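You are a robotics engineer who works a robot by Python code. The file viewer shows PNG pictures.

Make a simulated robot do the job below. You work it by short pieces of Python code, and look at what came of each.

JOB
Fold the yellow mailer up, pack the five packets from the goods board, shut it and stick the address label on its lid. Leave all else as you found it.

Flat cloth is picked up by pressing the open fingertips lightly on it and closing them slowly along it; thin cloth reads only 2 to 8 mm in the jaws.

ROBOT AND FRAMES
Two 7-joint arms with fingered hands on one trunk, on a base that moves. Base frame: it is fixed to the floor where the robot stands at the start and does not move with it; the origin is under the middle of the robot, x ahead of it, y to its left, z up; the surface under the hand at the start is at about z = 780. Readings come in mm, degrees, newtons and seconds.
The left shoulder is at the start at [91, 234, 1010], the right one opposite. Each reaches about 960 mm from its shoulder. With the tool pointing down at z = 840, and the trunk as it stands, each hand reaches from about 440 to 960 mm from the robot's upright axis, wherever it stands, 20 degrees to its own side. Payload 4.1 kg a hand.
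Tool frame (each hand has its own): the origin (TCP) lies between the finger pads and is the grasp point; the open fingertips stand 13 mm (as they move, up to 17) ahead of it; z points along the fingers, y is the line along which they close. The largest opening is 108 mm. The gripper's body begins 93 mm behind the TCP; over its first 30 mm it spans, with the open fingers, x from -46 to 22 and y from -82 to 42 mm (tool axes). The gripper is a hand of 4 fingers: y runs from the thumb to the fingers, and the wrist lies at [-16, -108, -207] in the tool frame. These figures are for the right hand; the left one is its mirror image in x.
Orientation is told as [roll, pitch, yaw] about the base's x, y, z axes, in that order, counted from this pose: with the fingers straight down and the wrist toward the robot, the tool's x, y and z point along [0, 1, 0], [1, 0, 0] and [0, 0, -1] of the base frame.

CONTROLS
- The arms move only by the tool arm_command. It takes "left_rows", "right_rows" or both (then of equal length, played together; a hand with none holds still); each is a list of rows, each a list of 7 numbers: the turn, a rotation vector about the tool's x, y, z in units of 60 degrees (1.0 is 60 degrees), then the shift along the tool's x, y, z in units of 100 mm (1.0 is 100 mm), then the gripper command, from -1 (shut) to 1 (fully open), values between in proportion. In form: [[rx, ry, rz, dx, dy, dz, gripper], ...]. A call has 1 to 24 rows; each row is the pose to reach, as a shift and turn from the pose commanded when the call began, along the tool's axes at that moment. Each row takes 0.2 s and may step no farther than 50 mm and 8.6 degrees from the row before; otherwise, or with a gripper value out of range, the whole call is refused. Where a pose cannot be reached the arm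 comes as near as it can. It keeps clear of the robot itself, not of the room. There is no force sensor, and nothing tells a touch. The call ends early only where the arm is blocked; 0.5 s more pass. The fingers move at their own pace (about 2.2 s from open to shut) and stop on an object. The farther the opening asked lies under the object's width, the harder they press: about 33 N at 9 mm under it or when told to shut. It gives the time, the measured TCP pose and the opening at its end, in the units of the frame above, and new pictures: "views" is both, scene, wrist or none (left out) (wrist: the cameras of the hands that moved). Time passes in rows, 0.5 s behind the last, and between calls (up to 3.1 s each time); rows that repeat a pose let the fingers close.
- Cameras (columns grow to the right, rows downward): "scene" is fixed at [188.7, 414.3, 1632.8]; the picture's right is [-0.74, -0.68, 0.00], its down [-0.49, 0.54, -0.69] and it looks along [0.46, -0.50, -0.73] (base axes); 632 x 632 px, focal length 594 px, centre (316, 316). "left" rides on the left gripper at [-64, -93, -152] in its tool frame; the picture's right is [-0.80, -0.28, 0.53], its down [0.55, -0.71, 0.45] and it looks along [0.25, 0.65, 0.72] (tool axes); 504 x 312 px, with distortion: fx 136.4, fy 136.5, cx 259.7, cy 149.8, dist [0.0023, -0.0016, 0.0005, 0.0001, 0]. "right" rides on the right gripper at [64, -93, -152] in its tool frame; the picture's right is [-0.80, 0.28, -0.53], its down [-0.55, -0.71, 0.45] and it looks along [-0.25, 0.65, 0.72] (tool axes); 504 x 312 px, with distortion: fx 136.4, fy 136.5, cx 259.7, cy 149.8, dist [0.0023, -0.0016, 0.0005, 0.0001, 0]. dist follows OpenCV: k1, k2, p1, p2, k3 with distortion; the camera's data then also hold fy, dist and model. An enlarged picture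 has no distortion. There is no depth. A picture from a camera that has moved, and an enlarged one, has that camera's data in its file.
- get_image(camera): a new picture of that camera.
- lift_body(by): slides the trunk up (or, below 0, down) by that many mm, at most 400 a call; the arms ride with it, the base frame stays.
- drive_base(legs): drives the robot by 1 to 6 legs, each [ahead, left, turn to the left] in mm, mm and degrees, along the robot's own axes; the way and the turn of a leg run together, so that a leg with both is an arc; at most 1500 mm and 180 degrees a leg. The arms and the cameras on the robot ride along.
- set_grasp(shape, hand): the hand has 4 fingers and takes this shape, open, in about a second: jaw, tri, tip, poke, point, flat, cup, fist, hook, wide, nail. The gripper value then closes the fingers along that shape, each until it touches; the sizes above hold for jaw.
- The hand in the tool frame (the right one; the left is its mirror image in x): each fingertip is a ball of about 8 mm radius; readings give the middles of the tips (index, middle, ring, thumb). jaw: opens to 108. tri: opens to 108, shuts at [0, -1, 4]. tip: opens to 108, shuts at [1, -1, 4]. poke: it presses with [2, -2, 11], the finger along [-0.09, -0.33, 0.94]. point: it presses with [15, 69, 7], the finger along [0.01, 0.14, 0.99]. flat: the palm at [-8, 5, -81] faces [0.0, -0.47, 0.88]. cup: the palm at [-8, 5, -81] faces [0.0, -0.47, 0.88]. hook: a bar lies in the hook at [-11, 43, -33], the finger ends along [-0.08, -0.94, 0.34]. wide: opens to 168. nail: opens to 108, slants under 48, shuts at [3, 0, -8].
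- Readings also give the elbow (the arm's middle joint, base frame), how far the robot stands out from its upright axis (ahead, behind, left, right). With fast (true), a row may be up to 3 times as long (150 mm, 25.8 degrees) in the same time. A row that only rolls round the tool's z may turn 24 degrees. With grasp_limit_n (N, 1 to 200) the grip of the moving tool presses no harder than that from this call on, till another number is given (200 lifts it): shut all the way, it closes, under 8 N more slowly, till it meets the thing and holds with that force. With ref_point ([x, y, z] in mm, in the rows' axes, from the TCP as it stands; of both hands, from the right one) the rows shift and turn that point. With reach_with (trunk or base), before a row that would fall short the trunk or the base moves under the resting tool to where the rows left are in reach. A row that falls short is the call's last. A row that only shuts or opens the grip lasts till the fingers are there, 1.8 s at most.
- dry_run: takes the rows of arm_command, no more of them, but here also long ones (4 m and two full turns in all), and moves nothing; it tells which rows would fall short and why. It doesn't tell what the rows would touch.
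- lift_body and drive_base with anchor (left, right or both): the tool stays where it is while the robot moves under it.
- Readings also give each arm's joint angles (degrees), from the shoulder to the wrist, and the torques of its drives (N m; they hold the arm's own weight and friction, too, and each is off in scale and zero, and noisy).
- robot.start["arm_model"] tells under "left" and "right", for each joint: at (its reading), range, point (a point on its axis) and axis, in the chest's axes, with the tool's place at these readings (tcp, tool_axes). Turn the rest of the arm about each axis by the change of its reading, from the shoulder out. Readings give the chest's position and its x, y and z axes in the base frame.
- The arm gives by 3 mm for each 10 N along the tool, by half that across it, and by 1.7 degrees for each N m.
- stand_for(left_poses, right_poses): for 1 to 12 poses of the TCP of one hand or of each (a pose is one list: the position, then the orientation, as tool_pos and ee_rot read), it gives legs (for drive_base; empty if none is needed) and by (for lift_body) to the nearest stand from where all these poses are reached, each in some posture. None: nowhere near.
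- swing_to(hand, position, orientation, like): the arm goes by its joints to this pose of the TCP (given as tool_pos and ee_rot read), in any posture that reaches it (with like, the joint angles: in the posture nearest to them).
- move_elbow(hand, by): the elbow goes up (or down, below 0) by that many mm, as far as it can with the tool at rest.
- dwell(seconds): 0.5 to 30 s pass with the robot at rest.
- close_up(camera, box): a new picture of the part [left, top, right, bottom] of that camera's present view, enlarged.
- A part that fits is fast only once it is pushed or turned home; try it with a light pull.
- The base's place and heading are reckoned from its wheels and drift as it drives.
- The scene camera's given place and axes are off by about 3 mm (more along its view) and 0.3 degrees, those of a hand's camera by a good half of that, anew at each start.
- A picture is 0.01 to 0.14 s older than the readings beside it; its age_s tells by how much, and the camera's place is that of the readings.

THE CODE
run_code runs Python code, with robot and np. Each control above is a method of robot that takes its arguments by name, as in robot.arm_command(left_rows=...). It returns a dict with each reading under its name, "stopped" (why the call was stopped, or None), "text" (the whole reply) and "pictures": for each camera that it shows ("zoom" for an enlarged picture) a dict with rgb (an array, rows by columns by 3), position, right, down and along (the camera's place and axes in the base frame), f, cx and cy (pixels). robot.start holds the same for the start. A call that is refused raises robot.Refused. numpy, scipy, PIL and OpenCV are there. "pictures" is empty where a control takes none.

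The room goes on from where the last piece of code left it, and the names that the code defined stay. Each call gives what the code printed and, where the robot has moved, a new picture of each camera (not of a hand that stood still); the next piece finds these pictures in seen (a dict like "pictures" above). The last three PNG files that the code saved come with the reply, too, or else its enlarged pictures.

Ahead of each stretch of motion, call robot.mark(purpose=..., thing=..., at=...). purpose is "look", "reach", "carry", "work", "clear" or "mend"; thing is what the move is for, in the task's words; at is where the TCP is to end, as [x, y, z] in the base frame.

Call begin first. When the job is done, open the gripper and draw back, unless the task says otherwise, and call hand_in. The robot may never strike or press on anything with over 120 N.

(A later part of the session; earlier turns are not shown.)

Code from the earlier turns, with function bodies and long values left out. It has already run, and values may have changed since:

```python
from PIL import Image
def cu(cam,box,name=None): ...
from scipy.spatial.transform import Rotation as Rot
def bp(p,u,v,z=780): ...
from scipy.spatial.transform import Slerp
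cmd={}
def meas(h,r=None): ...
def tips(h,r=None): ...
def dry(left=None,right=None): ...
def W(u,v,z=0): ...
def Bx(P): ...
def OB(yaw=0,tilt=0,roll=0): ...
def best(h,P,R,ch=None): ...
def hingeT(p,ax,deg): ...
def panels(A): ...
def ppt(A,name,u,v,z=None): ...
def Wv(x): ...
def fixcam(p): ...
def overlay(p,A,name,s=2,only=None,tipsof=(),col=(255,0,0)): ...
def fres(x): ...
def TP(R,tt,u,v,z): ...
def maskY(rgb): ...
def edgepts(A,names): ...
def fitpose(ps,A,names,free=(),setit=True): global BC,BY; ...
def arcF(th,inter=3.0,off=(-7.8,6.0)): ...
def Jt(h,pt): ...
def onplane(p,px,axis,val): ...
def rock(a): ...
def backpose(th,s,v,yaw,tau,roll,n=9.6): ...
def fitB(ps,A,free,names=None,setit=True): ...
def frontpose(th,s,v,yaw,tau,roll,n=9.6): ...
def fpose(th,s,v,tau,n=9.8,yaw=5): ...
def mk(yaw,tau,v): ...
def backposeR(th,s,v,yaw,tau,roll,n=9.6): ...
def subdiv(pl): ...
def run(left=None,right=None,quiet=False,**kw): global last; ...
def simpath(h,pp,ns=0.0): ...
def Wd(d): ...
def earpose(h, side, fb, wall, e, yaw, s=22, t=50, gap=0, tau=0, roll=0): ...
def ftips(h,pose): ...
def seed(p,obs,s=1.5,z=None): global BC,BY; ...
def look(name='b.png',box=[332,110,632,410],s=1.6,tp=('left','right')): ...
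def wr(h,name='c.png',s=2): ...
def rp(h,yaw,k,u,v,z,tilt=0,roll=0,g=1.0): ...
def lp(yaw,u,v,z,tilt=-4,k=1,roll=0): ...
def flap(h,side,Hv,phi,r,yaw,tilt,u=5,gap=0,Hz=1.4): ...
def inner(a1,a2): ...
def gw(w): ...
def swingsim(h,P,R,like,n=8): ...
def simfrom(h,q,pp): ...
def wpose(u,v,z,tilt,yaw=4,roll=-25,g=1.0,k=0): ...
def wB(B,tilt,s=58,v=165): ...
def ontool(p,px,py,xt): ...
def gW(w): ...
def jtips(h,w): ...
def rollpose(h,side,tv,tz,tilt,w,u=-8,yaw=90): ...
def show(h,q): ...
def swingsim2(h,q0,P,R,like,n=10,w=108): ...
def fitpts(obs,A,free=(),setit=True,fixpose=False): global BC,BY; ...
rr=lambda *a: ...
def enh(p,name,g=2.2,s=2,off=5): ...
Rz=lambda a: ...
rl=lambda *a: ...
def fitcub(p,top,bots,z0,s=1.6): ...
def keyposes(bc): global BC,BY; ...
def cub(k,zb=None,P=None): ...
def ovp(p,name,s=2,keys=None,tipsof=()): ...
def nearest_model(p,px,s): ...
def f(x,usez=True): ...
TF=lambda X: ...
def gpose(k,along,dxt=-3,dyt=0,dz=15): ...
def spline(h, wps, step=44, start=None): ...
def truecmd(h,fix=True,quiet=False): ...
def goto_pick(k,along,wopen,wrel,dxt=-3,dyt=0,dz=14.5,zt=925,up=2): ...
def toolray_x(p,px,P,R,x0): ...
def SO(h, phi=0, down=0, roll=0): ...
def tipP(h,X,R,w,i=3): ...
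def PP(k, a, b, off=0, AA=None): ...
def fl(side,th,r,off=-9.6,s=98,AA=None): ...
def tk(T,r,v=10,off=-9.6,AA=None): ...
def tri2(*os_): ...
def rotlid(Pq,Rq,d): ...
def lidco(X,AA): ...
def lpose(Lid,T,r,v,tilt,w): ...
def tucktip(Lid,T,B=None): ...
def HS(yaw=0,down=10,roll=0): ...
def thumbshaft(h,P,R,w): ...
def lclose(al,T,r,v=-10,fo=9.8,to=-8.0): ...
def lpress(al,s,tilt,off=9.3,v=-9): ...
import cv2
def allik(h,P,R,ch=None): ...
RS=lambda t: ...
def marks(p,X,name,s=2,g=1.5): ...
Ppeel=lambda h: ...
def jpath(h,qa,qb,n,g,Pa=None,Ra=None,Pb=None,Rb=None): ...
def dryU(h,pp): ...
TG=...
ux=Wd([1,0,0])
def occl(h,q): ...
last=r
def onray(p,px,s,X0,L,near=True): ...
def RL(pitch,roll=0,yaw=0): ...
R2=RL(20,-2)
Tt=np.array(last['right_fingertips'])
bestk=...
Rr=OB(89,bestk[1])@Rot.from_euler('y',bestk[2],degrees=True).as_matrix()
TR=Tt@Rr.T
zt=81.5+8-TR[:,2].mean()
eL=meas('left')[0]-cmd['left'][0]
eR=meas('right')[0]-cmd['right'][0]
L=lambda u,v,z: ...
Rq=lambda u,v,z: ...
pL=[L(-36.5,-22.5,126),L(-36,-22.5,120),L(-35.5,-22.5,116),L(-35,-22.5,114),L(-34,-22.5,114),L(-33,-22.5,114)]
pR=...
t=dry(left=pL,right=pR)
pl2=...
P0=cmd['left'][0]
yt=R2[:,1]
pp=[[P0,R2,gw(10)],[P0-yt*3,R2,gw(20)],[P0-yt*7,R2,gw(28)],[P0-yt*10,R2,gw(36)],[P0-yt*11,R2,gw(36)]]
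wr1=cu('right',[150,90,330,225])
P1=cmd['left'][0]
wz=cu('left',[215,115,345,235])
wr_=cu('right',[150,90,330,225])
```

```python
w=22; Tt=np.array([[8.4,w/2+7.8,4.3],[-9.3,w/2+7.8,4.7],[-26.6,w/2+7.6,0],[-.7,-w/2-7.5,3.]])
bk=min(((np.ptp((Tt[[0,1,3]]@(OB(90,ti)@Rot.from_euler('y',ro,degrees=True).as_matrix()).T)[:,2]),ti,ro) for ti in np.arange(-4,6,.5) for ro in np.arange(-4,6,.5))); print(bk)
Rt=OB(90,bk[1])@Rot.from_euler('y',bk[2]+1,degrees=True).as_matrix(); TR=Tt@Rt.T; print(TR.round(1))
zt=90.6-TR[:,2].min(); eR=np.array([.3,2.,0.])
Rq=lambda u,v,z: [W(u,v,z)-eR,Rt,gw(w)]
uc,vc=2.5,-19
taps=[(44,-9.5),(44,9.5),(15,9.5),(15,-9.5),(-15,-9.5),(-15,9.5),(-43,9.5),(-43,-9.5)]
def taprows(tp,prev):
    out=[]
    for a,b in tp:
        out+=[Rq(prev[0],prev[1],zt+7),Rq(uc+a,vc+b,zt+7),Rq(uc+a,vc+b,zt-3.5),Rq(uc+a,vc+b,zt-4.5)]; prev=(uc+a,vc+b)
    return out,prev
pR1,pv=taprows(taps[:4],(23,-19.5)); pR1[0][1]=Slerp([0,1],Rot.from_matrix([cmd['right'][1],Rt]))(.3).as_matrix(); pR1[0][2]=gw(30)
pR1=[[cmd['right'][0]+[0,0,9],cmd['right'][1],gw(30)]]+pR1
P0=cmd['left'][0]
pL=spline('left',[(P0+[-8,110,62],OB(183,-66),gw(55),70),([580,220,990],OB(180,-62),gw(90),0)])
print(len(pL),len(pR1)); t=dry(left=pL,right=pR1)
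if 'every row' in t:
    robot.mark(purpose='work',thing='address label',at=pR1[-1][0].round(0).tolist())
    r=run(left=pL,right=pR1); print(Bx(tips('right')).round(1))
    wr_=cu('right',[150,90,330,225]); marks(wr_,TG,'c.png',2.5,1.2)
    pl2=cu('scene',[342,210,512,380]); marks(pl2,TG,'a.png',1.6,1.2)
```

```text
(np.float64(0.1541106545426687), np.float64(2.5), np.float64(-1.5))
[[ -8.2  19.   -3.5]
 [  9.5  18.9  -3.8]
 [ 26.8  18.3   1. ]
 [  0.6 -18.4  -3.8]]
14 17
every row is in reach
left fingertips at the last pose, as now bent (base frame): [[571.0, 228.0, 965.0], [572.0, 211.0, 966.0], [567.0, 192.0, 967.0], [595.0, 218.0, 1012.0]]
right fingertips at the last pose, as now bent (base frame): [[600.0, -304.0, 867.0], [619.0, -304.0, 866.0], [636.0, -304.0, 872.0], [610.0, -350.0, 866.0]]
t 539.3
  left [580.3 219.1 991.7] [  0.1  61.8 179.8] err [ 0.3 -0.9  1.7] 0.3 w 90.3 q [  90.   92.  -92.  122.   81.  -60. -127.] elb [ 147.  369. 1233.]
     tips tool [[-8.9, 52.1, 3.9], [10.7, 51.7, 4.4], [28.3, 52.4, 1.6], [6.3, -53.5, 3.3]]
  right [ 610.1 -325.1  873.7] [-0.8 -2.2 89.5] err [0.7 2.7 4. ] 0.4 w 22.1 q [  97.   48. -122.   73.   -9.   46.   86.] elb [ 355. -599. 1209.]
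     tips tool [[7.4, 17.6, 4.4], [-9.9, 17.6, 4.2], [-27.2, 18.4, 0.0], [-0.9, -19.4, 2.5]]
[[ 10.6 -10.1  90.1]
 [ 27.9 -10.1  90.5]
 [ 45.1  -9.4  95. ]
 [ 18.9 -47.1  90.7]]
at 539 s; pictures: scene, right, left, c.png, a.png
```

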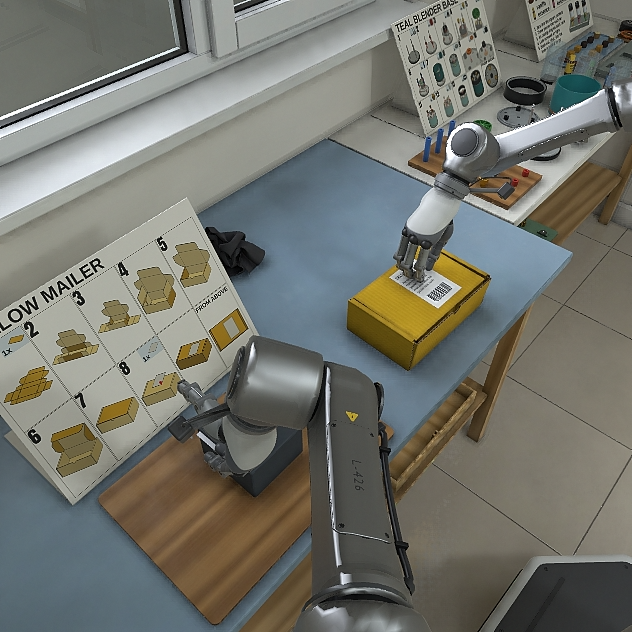

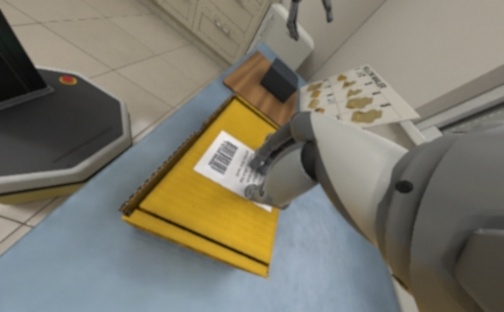

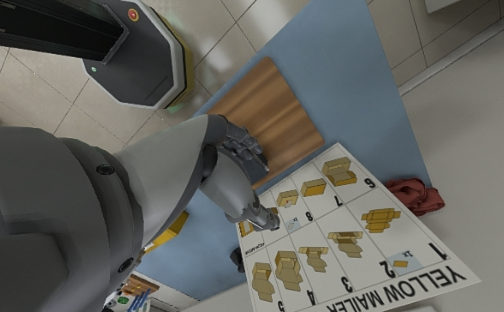

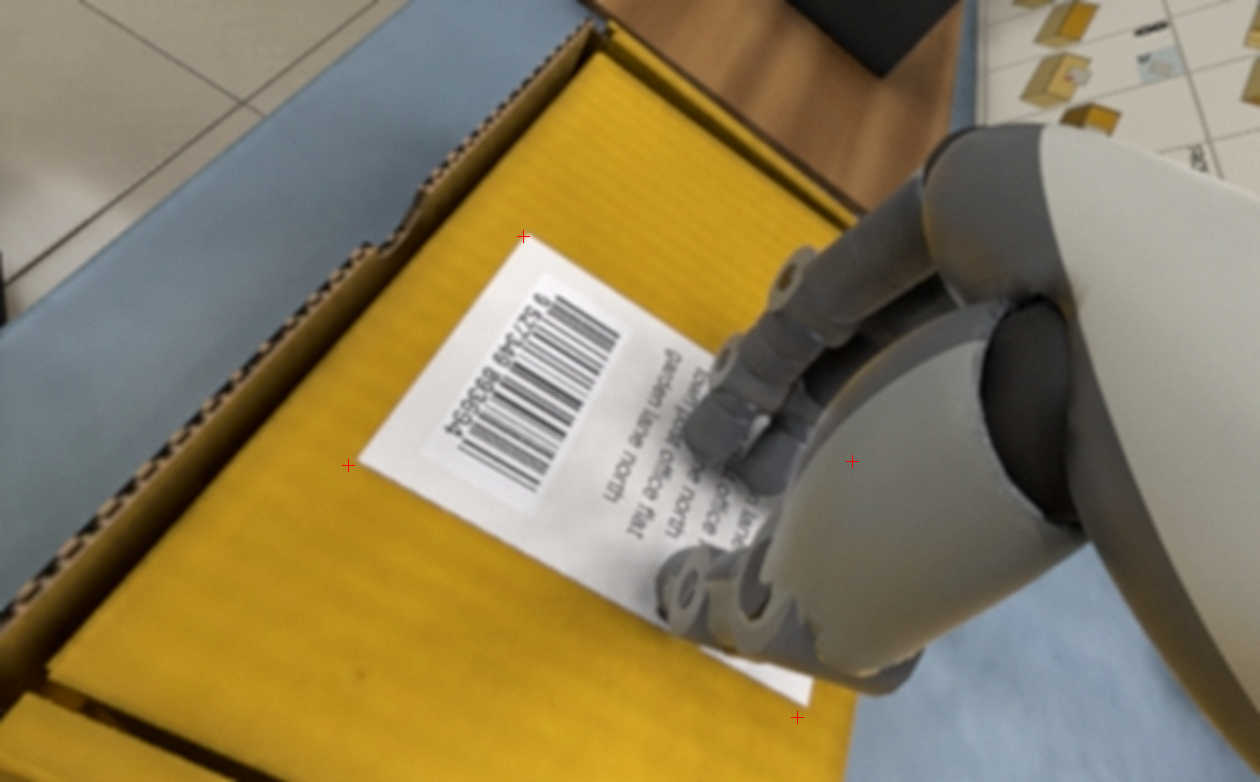

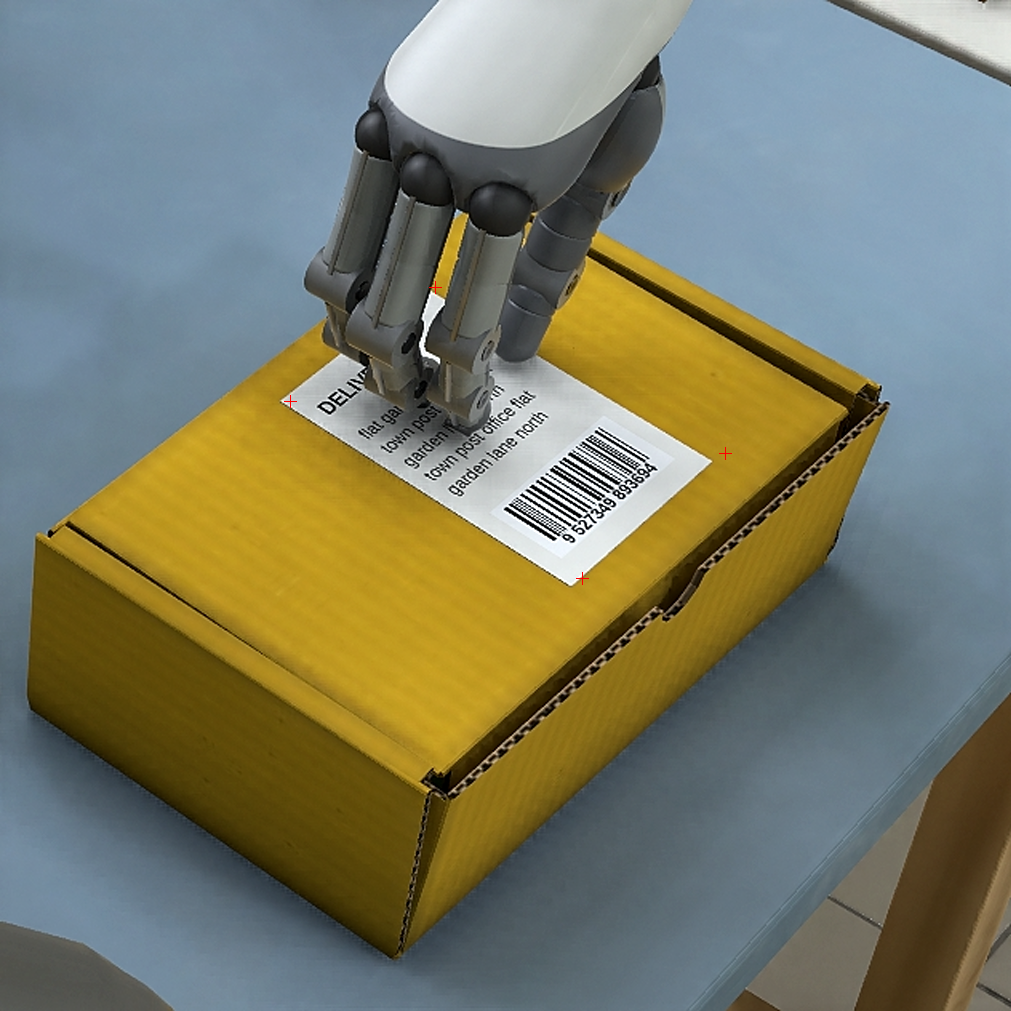

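```python
vc=-17.5
pR2,pv=taprows(taps[4:],pv)
t=dry(right=pR2)
if 'every row' in t:
    robot.mark(purpose='work',thing='address label',at=pR2[-1][0].round(0).tolist())
    r=run(right=pR2); print(Bx(tips('right')).round(1))
    wr_=cu('right',[150,90,330,225]); marks(wr_,TG,'c.png',2.5,1.2)
    pl2=cu('scene',[342,210,512,380]); marks(pl2,TG,'a.png',1.6,1.2)
```

```text
every row is in reach
right fingertips at the last pose, as now bent (base frame): [[543.0, -307.0, 866.0], [561.0, -307.0, 867.0], [578.0, -306.0, 871.0], [552.0, -345.0, 866.0]]
t 542.7
  left [580.7 218.9 991.9] [  0.   62.  179.8] err [ 0.7 -1.1  1.9] 0.3 w 90.3 q [  90.   92.  -92.  122.   81.  -60. -127.] elb [ 147.  369. 1233.]
     tips tool [[-8.9, 52.1, 3.9], [10.7, 51.7, 4.4], [28.3, 52.4, 1.6], [6.3, -53.5, 3.3]]
  right [ 550.2 -324.1  872. ] [-0.8 -2.6 89.5] err [-1.2  1.6  2.3] 0.3 w 19.9 q [  99.   55. -122.   88.  -13.   38.   89.] elb [ 330. -634. 1226.]
     tips tool [[7.4, 17.6, 4.4], [-9.9, 17.6, 4.2], [-27.2, 18.4, 0.0], [-0.7, -19.2, 3.2]]
[[-49.3  -9.6  88.5]
 [-32.   -9.6  88.9]
 [-14.8  -9.   93.4]
 [-41.2 -46.4  88.1]]
at 543 s; pictures: scene, right, c.png, a.png
```

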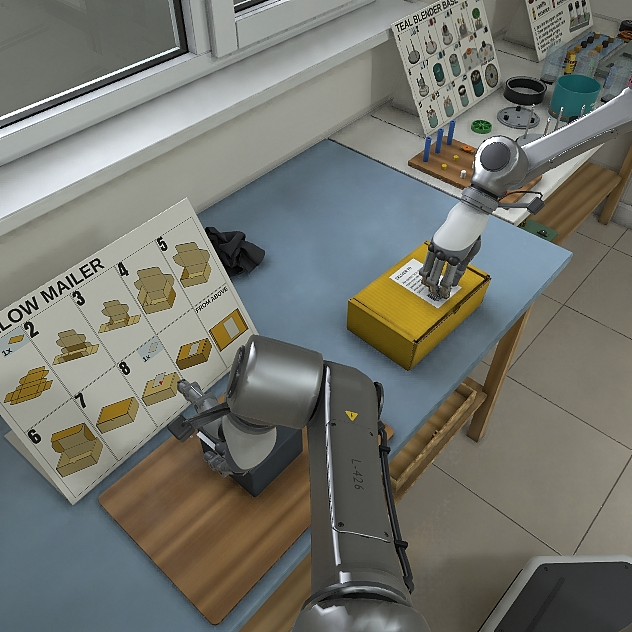

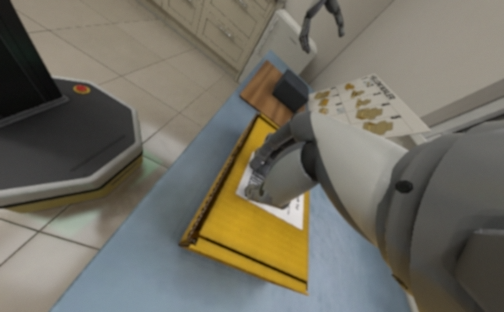

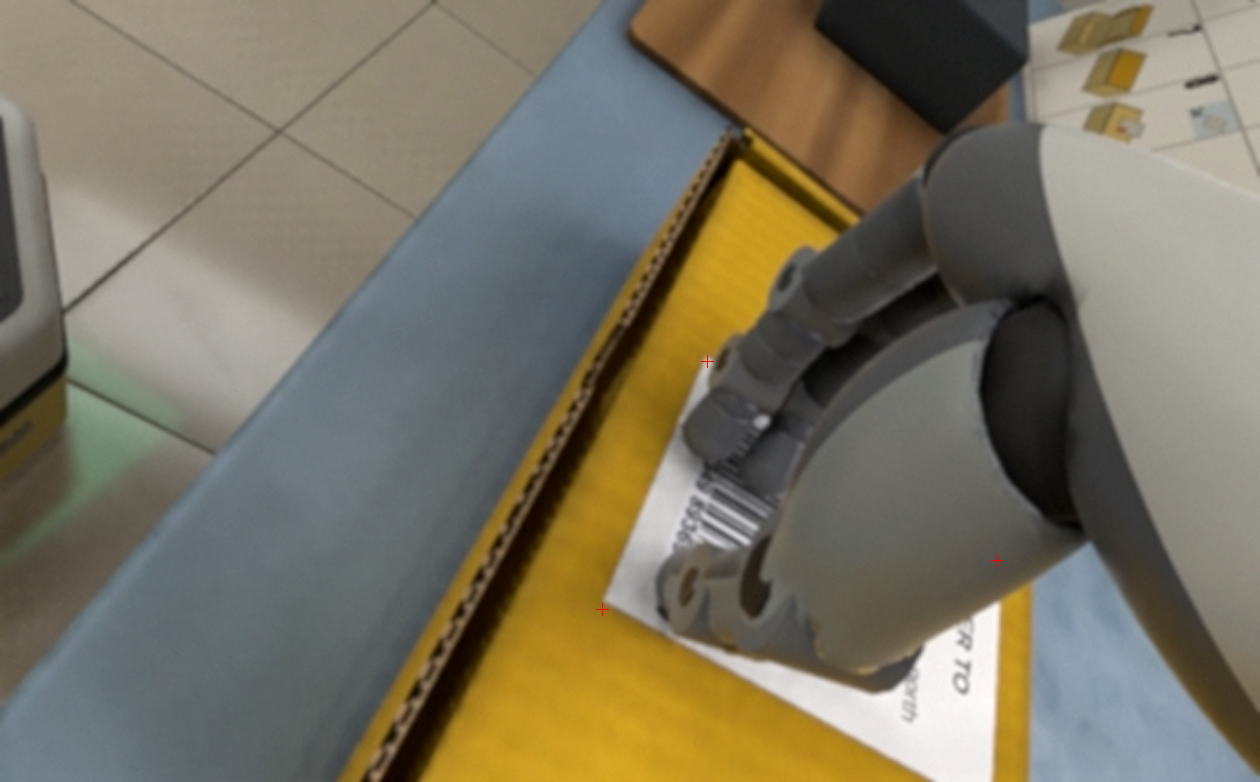

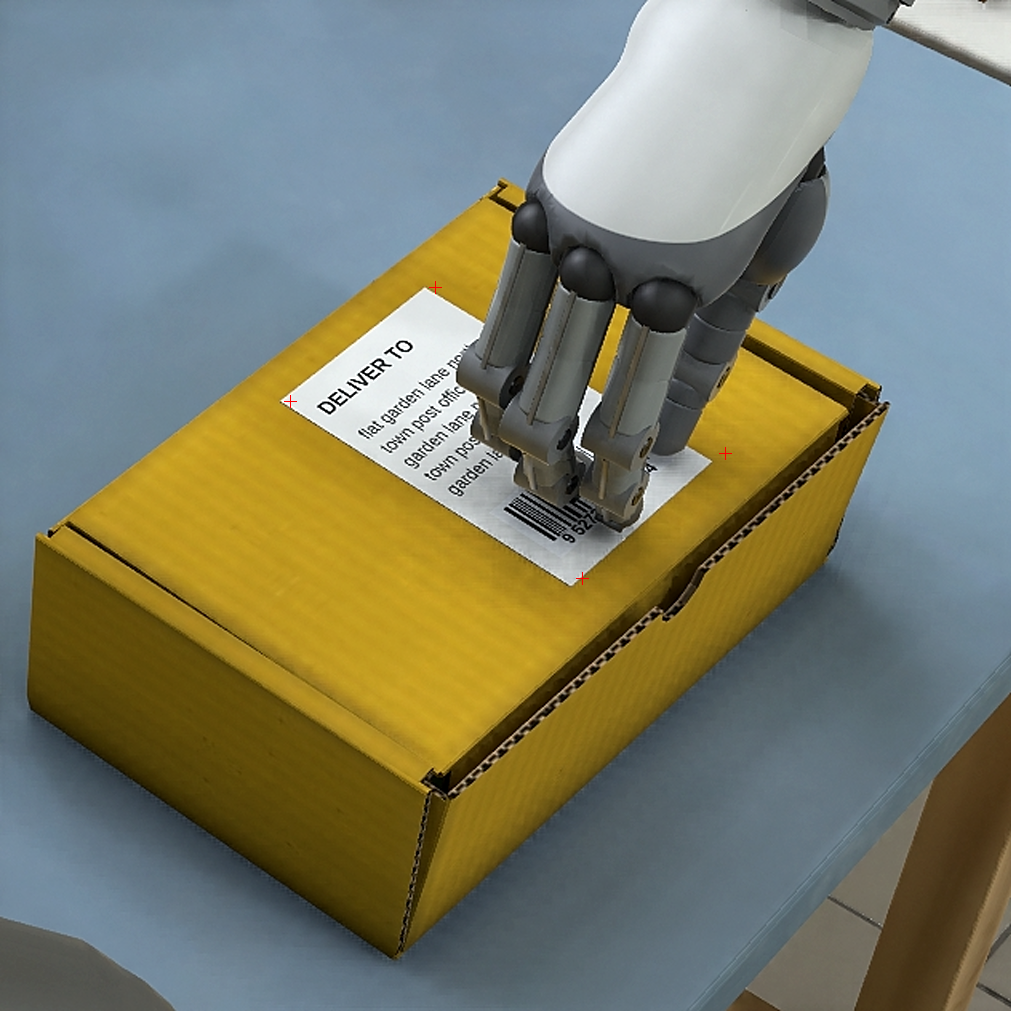

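```python
before=pl2
P0=cmd['right'][0]
pp=[[P0+[0,0,-1.5],Rt,gw(w)],[P0-ux*3+[0,0,-1.5],Rt,gw(w)],[P0-ux*6+[0,0,-1.5],Rt,gw(w)]]
robot.mark(purpose='work',thing='address label',at=pp[-1][0].round(0).tolist())
r=run(right=pp); print(Bx(tips('right')).round(1))
pl2=cu('scene',[342,210,512,380]); marks(pl2,TG,'a.png',1.6,1.2)
def shift(a,b,box,s=1.6,m=25):
    x0,y0,x1,y1=[int(v/s) for v in box]; ga=cv2.cvtColor(a['rgb'],cv2.COLOR_RGB2GRAY); gb=cv2.cvtColor(b['rgb'],cv2.COLOR_RGB2GRAY)
    res=cv2.matchTemplate(gb[max(0,y0-m):y1+m,max(0,x0-m):x1+m],ga[y0:y1,x0:x1],cv2.TM_CCOEFF_NORMED); _,mx,_,l=cv2.minMaxLoc(res); return l[0]-min(m,x0),l[1]-min(m,y0),round(mx,2)
print('label',shift(before,pl2,(270,330,420,450)),'box corner',shift(before,pl2,(390,740,490,840)),'box back',shift(before,pl2,(20,500,110,580)))
```

```text
t 543.8
  left [580.4 219.3 991.9] [  0.   61.9 179.8] err [ 0.4 -0.7  1.9] 0.3 w 90.3 q [  90.   92.  -92.  122.   81.  -60. -127.] elb [ 147.  369. 1233.]
     tips tool [[-8.9, 52.1, 3.9], [10.7, 51.7, 4.4], [28.3, 52.4, 1.6], [6.3, -53.5, 3.3]]
  right [ 547.5 -323.   870.9] [-0.7 -2.4 89.8] err [2.1 2.7 2.7] 0.4 w 23.5 q [  99.   55. -122.   89.  -14.   37.   89.] elb [ 327. -637. 1228.]
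     tips tool [[7.4, 17.6, 4.4], [-9.9, 17.6, 4.2], [-27.2, 18.4, 0.0], [-1.1, -20.1, 1.9]]
[[-52.1  -8.6  87.4]
 [-34.8  -8.5  87.8]
 [-17.6  -7.8  92.2]
 [-43.5 -46.3  88.4]]
label (0, 0, 1.0) box corner (0, 0, 1.0) box back (0, 0, 1.0)
at 544 s; pictures: scene, right, a.png
```

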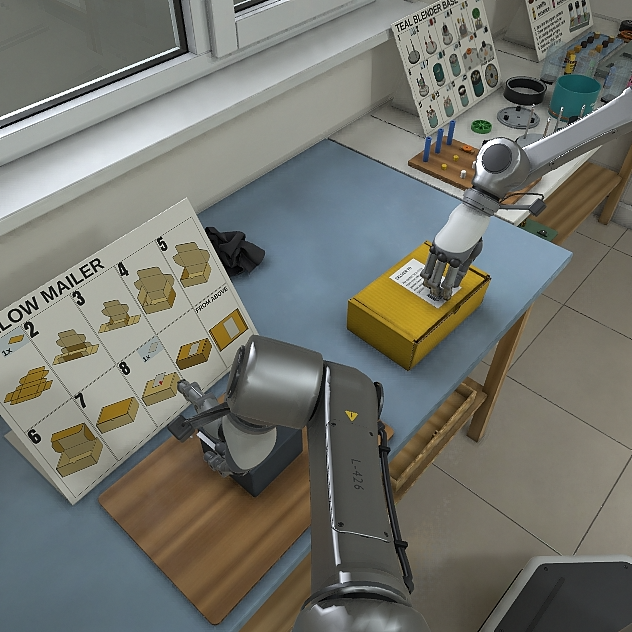

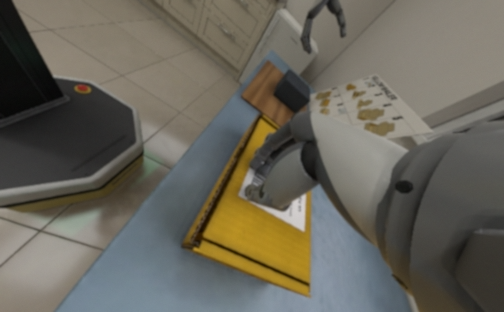

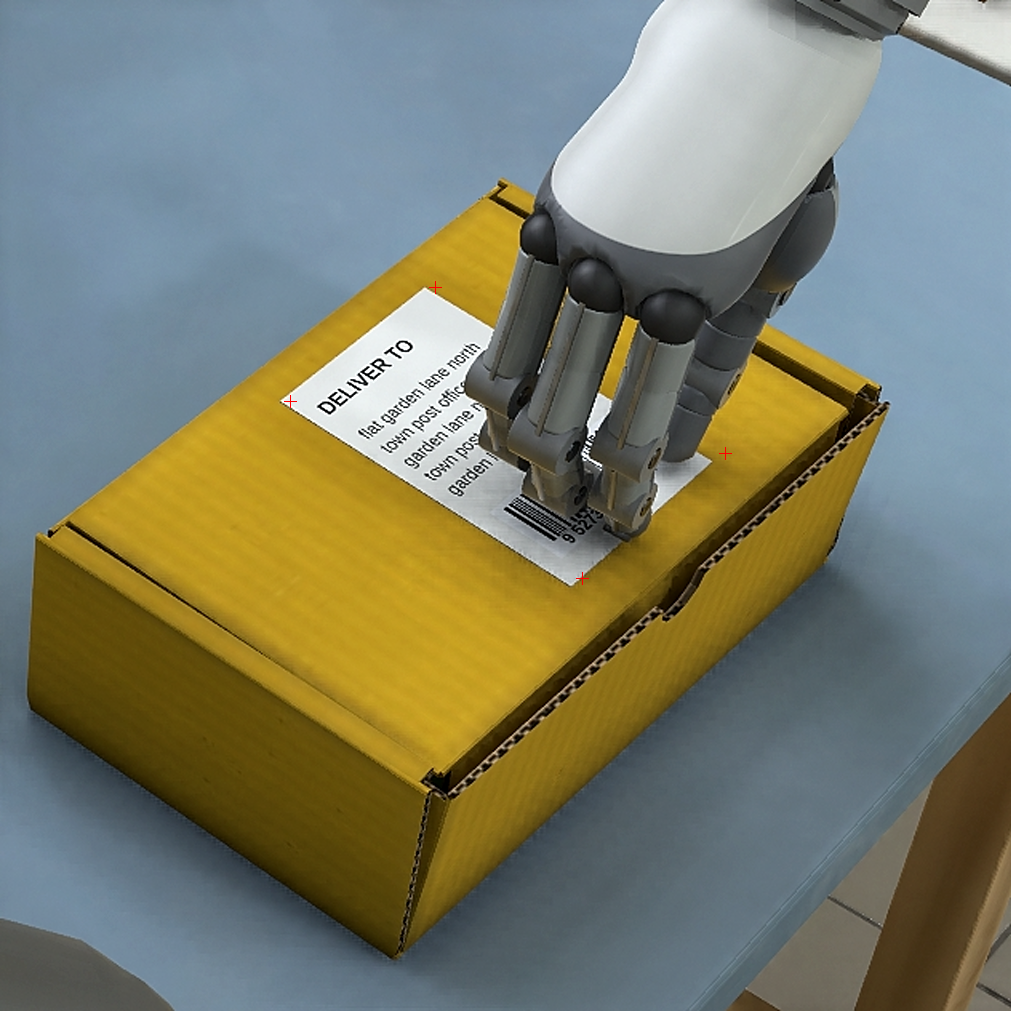

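```python
P0=cmd['right'][0]
pp=[[P0+[1,0,9],Rt,gw(w)]]
pp+=spline('right',[(P0+[0,-8,60],Rt,gw(45),35),([530,-470,1000],OB(70,10),1.0,0)],start=pp[-1],step=36)
t=dry(right=pp); print(simpath('right',pp,ns=0.03)[-1])
if 'every row' in t:
    robot.mark(purpose='clear',thing='yellow mailer',at=pp[-1][0].round(0).tolist())
    r=run(right=pp)
    pl2=cu('scene',[342,220,502,380]); enh(pl2,'a.png',1.2,1.8)
    wr_=cu('right',[170,80,310,185]); enh(wr_,'b.png',1.3,2.5)
    p=robot.get_image(camera='scene')['pictures']['scene']
    Image.fromarray(np.hstack([robot.start['pictures']['scene']['rgb'],p['rgb']])).resize((1896,948),Image.BICUBIC).save('c.png')
```

```text
every row is in reach
right fingertips at the last pose, as now bent (base frame): [[529.0, -449.0, 999.0], [546.0, -456.0, 1000.0], [562.0, -461.0, 1004.0], [524.0, -488.0, 995.0]]
[ 106.   83. -121.   97.  -17.   42.  101.    0.  199. -747. 1265.]
t 546.5
  left [580.2 219.2 991.8] [ -0.1  61.9 179.8] err [ 0.2 -0.8  1.8] 0.4 w 90.3 q [  92.   92.  -93.  121.   81.  -59. -127.] elb [ 148.  371. 1240.]
     tips tool [[-8.9, 52.1, 3.9], [10.7, 51.7, 4.4], [28.3, 52.4, 1.6], [6.3, -53.5, 3.3]]
  right [ 529.9 -468.5 1000. ] [ -0.1 -10.1  69.6] err [-0.1  1.5  0. ] 0.2 w 101.7 q [ 109.   81. -125.   98.  -13.   40.   98.] elb [ 194. -744. 1277.]
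     tips tool [[9.1, 61.0, 3.7], [-9.3, 61.0, 3.9], [-26.9, 61.5, 0.1], [-7.3, -60.0, 1.7]]
at 547 s; pictures: scene, right, a.png, b.png, c.png
```

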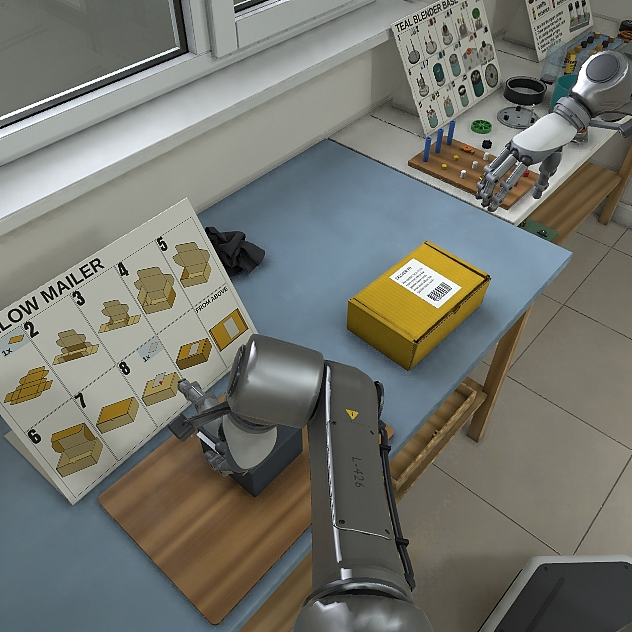

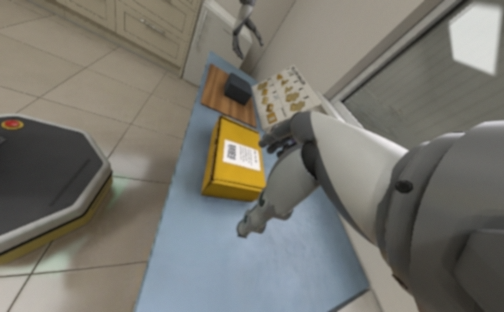

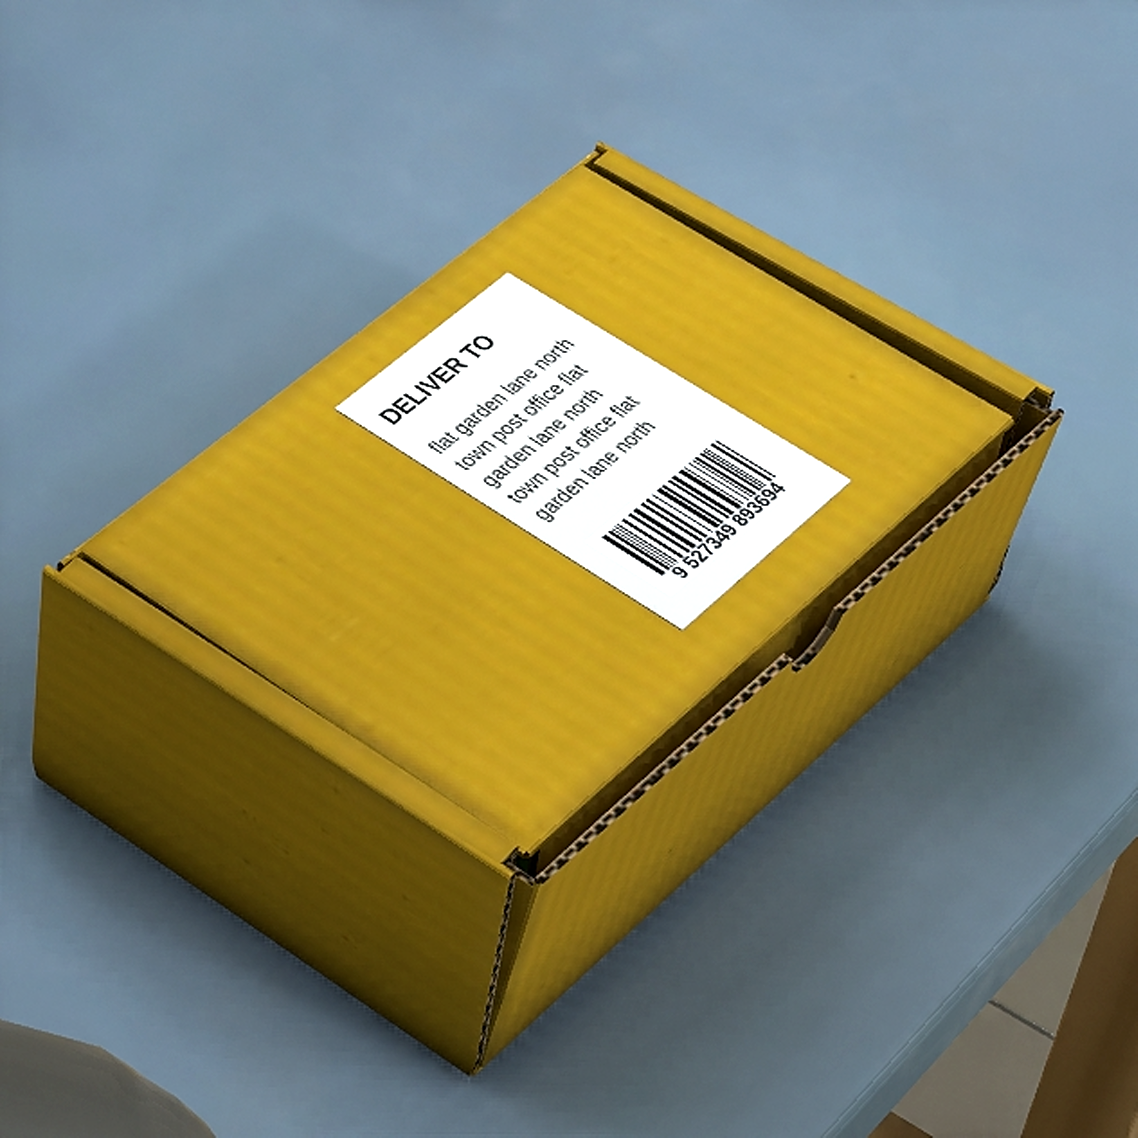

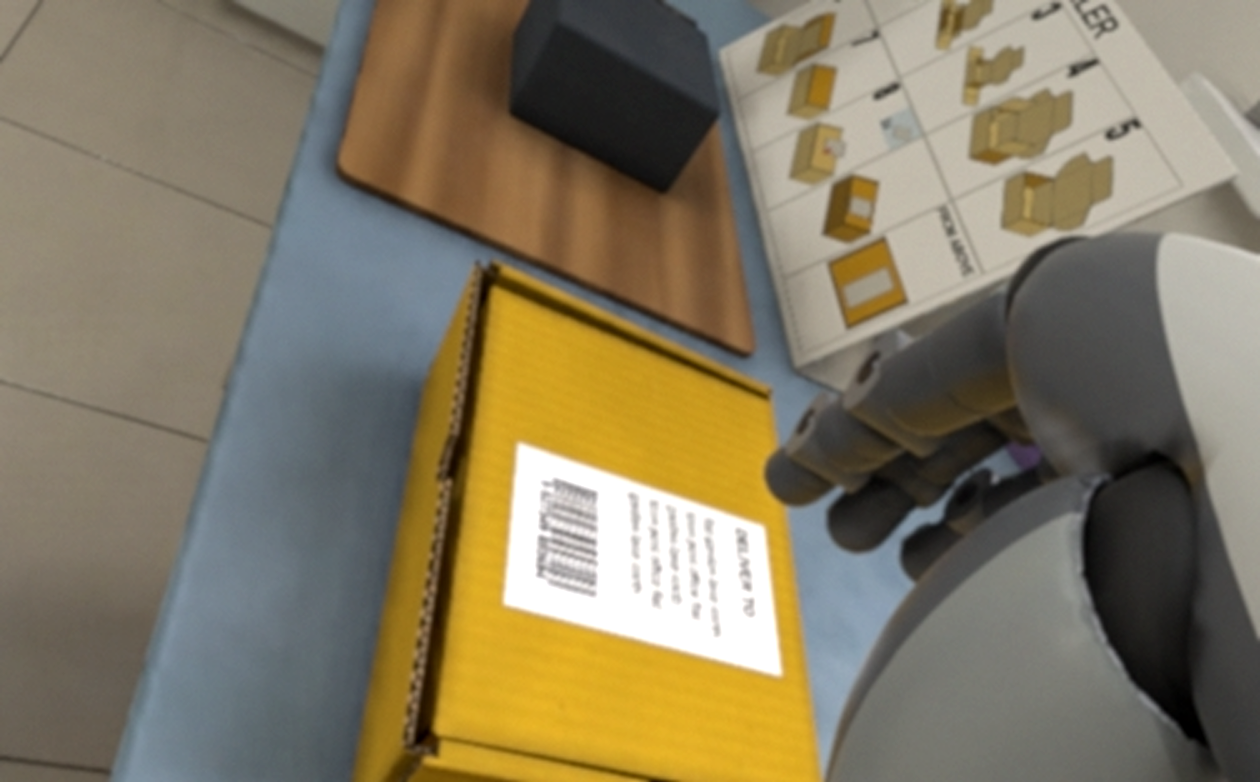

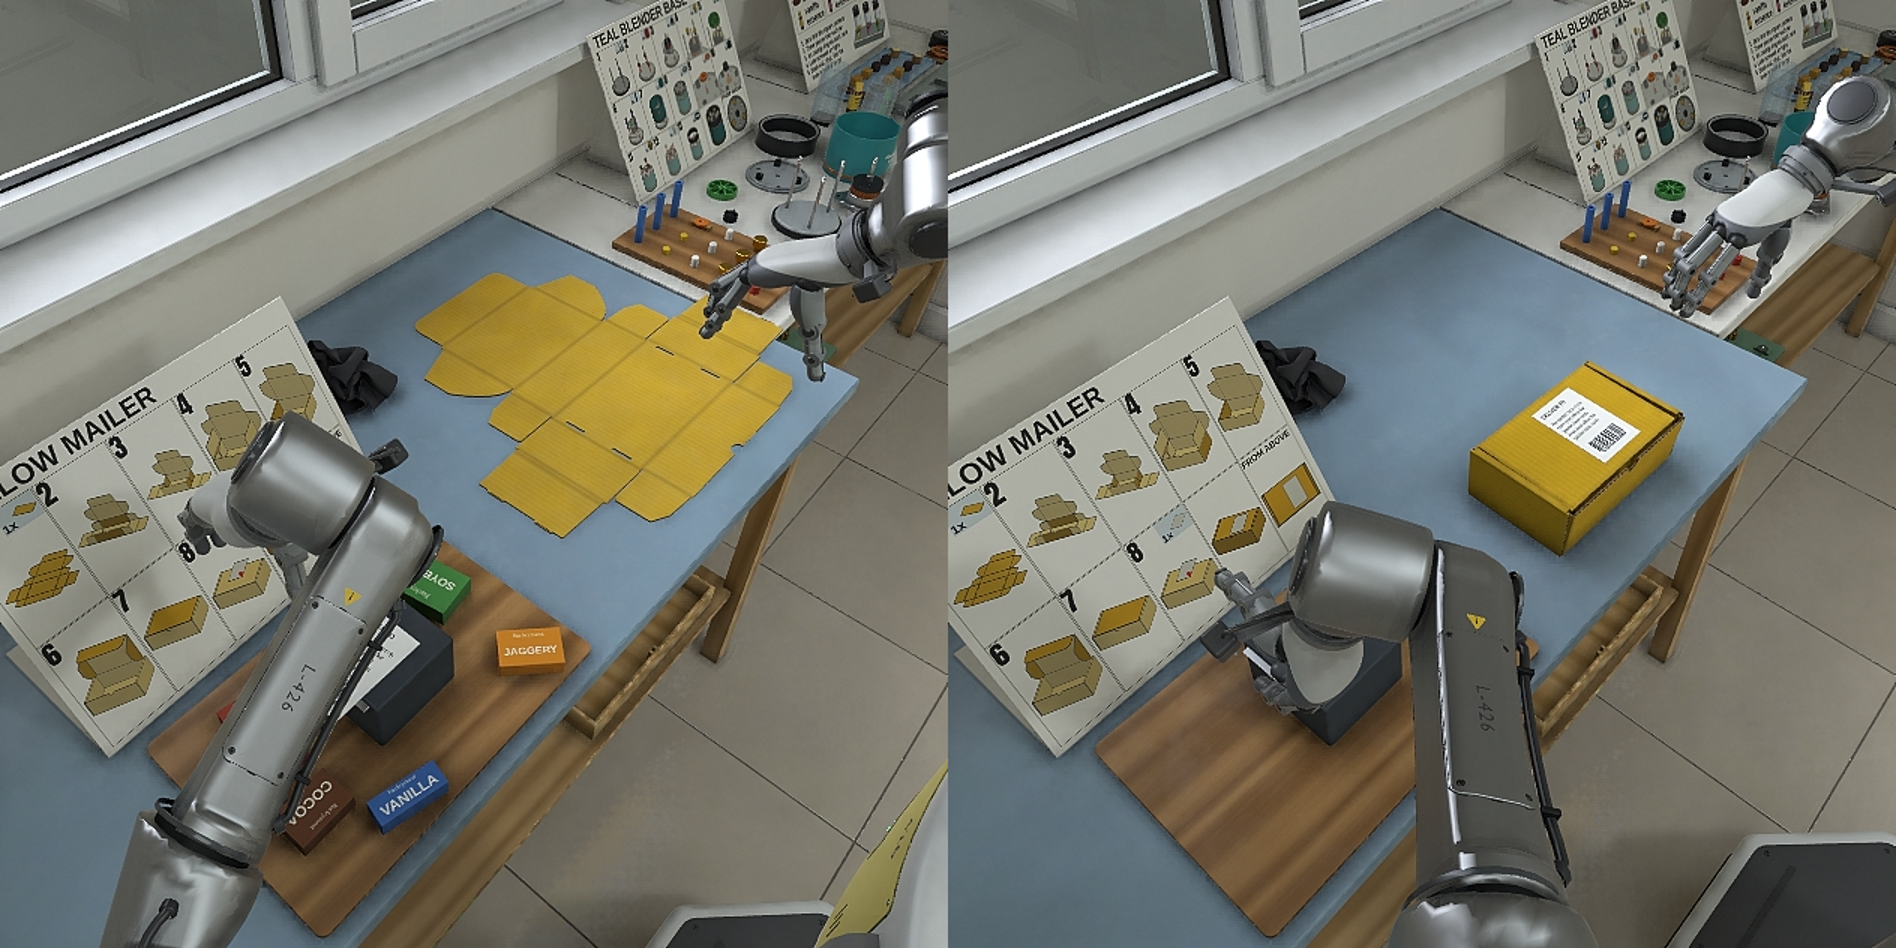

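```python
C=[]
for nm,a,b in [('far L',(335,408),(763,525)),('far R',(507,272),(782,676)),('near R',(851,481),(503,605)),('near L',(683,630),(518,442))]:
    X,e=tri2((pl2,a,1.8),(wr_,b,2.5)); Y=Bx(bp(fixcam(pl2),a[0]/1.8,a[1]/1.8,860.8)); C.append(Y); print(nm,Bx(X).round(1),e,Y.round(1))
C=np.array(C); print('centre',C.mean(0).round(1),'sides',[round(float(np.linalg.norm(C[i]-C[(i+1)%4])),1) for i in range(4)],'turn',round(float(np.degrees(np.arctan2(*((C[0]+C[1]-C[2]-C[3])[[1,0]])))),1))
print(last['text'])
```

```text
far L [56.6 23.9 83. ] [1.0, 1.0] [59.  21.5 81. ]
far R [ 57.8 -52.5  82.1] [0.9, 0.9] [ 59.5 -54.2  81. ]
near R [-56.8 -52.7  78.3] [1.5, 1.5] [-56.4 -50.6  81. ]
near L [-57.4  23.5  79.5] [1.1, 1.1] [-56.8  24.5  81. ]
centre [  1.3 -14.7  81. ] sides [75.7, 116.0, 75.1, 115.8] turn -1.6
time: 546.5
left_tool_pos: [580.2, 219.2, 991.8]
left_ee_rot: [-0.1, 61.9, 179.8]
left_gripper_width: 90.3
left_shape: jaw
left_fingertips: [[-8.9, 52.1, 3.9], [10.7, 51.7, 4.4], [28.3, 52.4, 1.6], [6.3, -53.5, 3.3]]
left_joint angles: [91.5, 92.3, -93.2, 121.4, 81.1, -59.2, -127.2]
left_joint torques: [14.35, 4.1, 11.3, -1.84, -1.48, 0.18, -0.26]
left_elbow: [148.4, 371.0, 1239.7]
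right_tool_pos: [529.9, -468.5, 1000.0]
right_ee_rot: [-0.1, -10.1, 69.6]
right_gripper_width: 101.7
right_shape: jaw
right_fingertips: [[9.1, 61.0, 3.7], [-9.3, 61.0, 3.9], [-26.9, 61.5, 0.1], [-7.3, -60.0, 1.7]]
right_joint angles: [109.0, 81.1, -125.4, 97.8, -12.7, 40.3, 97.5]
right_joint torques: [18.52, 0.57, 9.44, -1.78, 1.27, -0.04, 0.14]
right_elbow: [193.7, -744.2, 1277.2]
right joints allow a turn about the tool's z of: [40.0, -310.0]
trunk travel left (down, up): [-615.0, 325.0]
robot x, y, heading: [-78.5, -208.1, -0.3]
stands out: [695.0, 289.0, 660.0, 617.0]
chest position: [-73.1, -206.9, 1108.5]
chest axes: [[1.0, -0.0076, -0.0037], [0.0076, 1.0, -0.0001], [0.0037, 0.0001, 1.0]]
at 547 s; pictures: none, as the robot has not moved
```

Request:
hand_in()

```text
Handed in.
```

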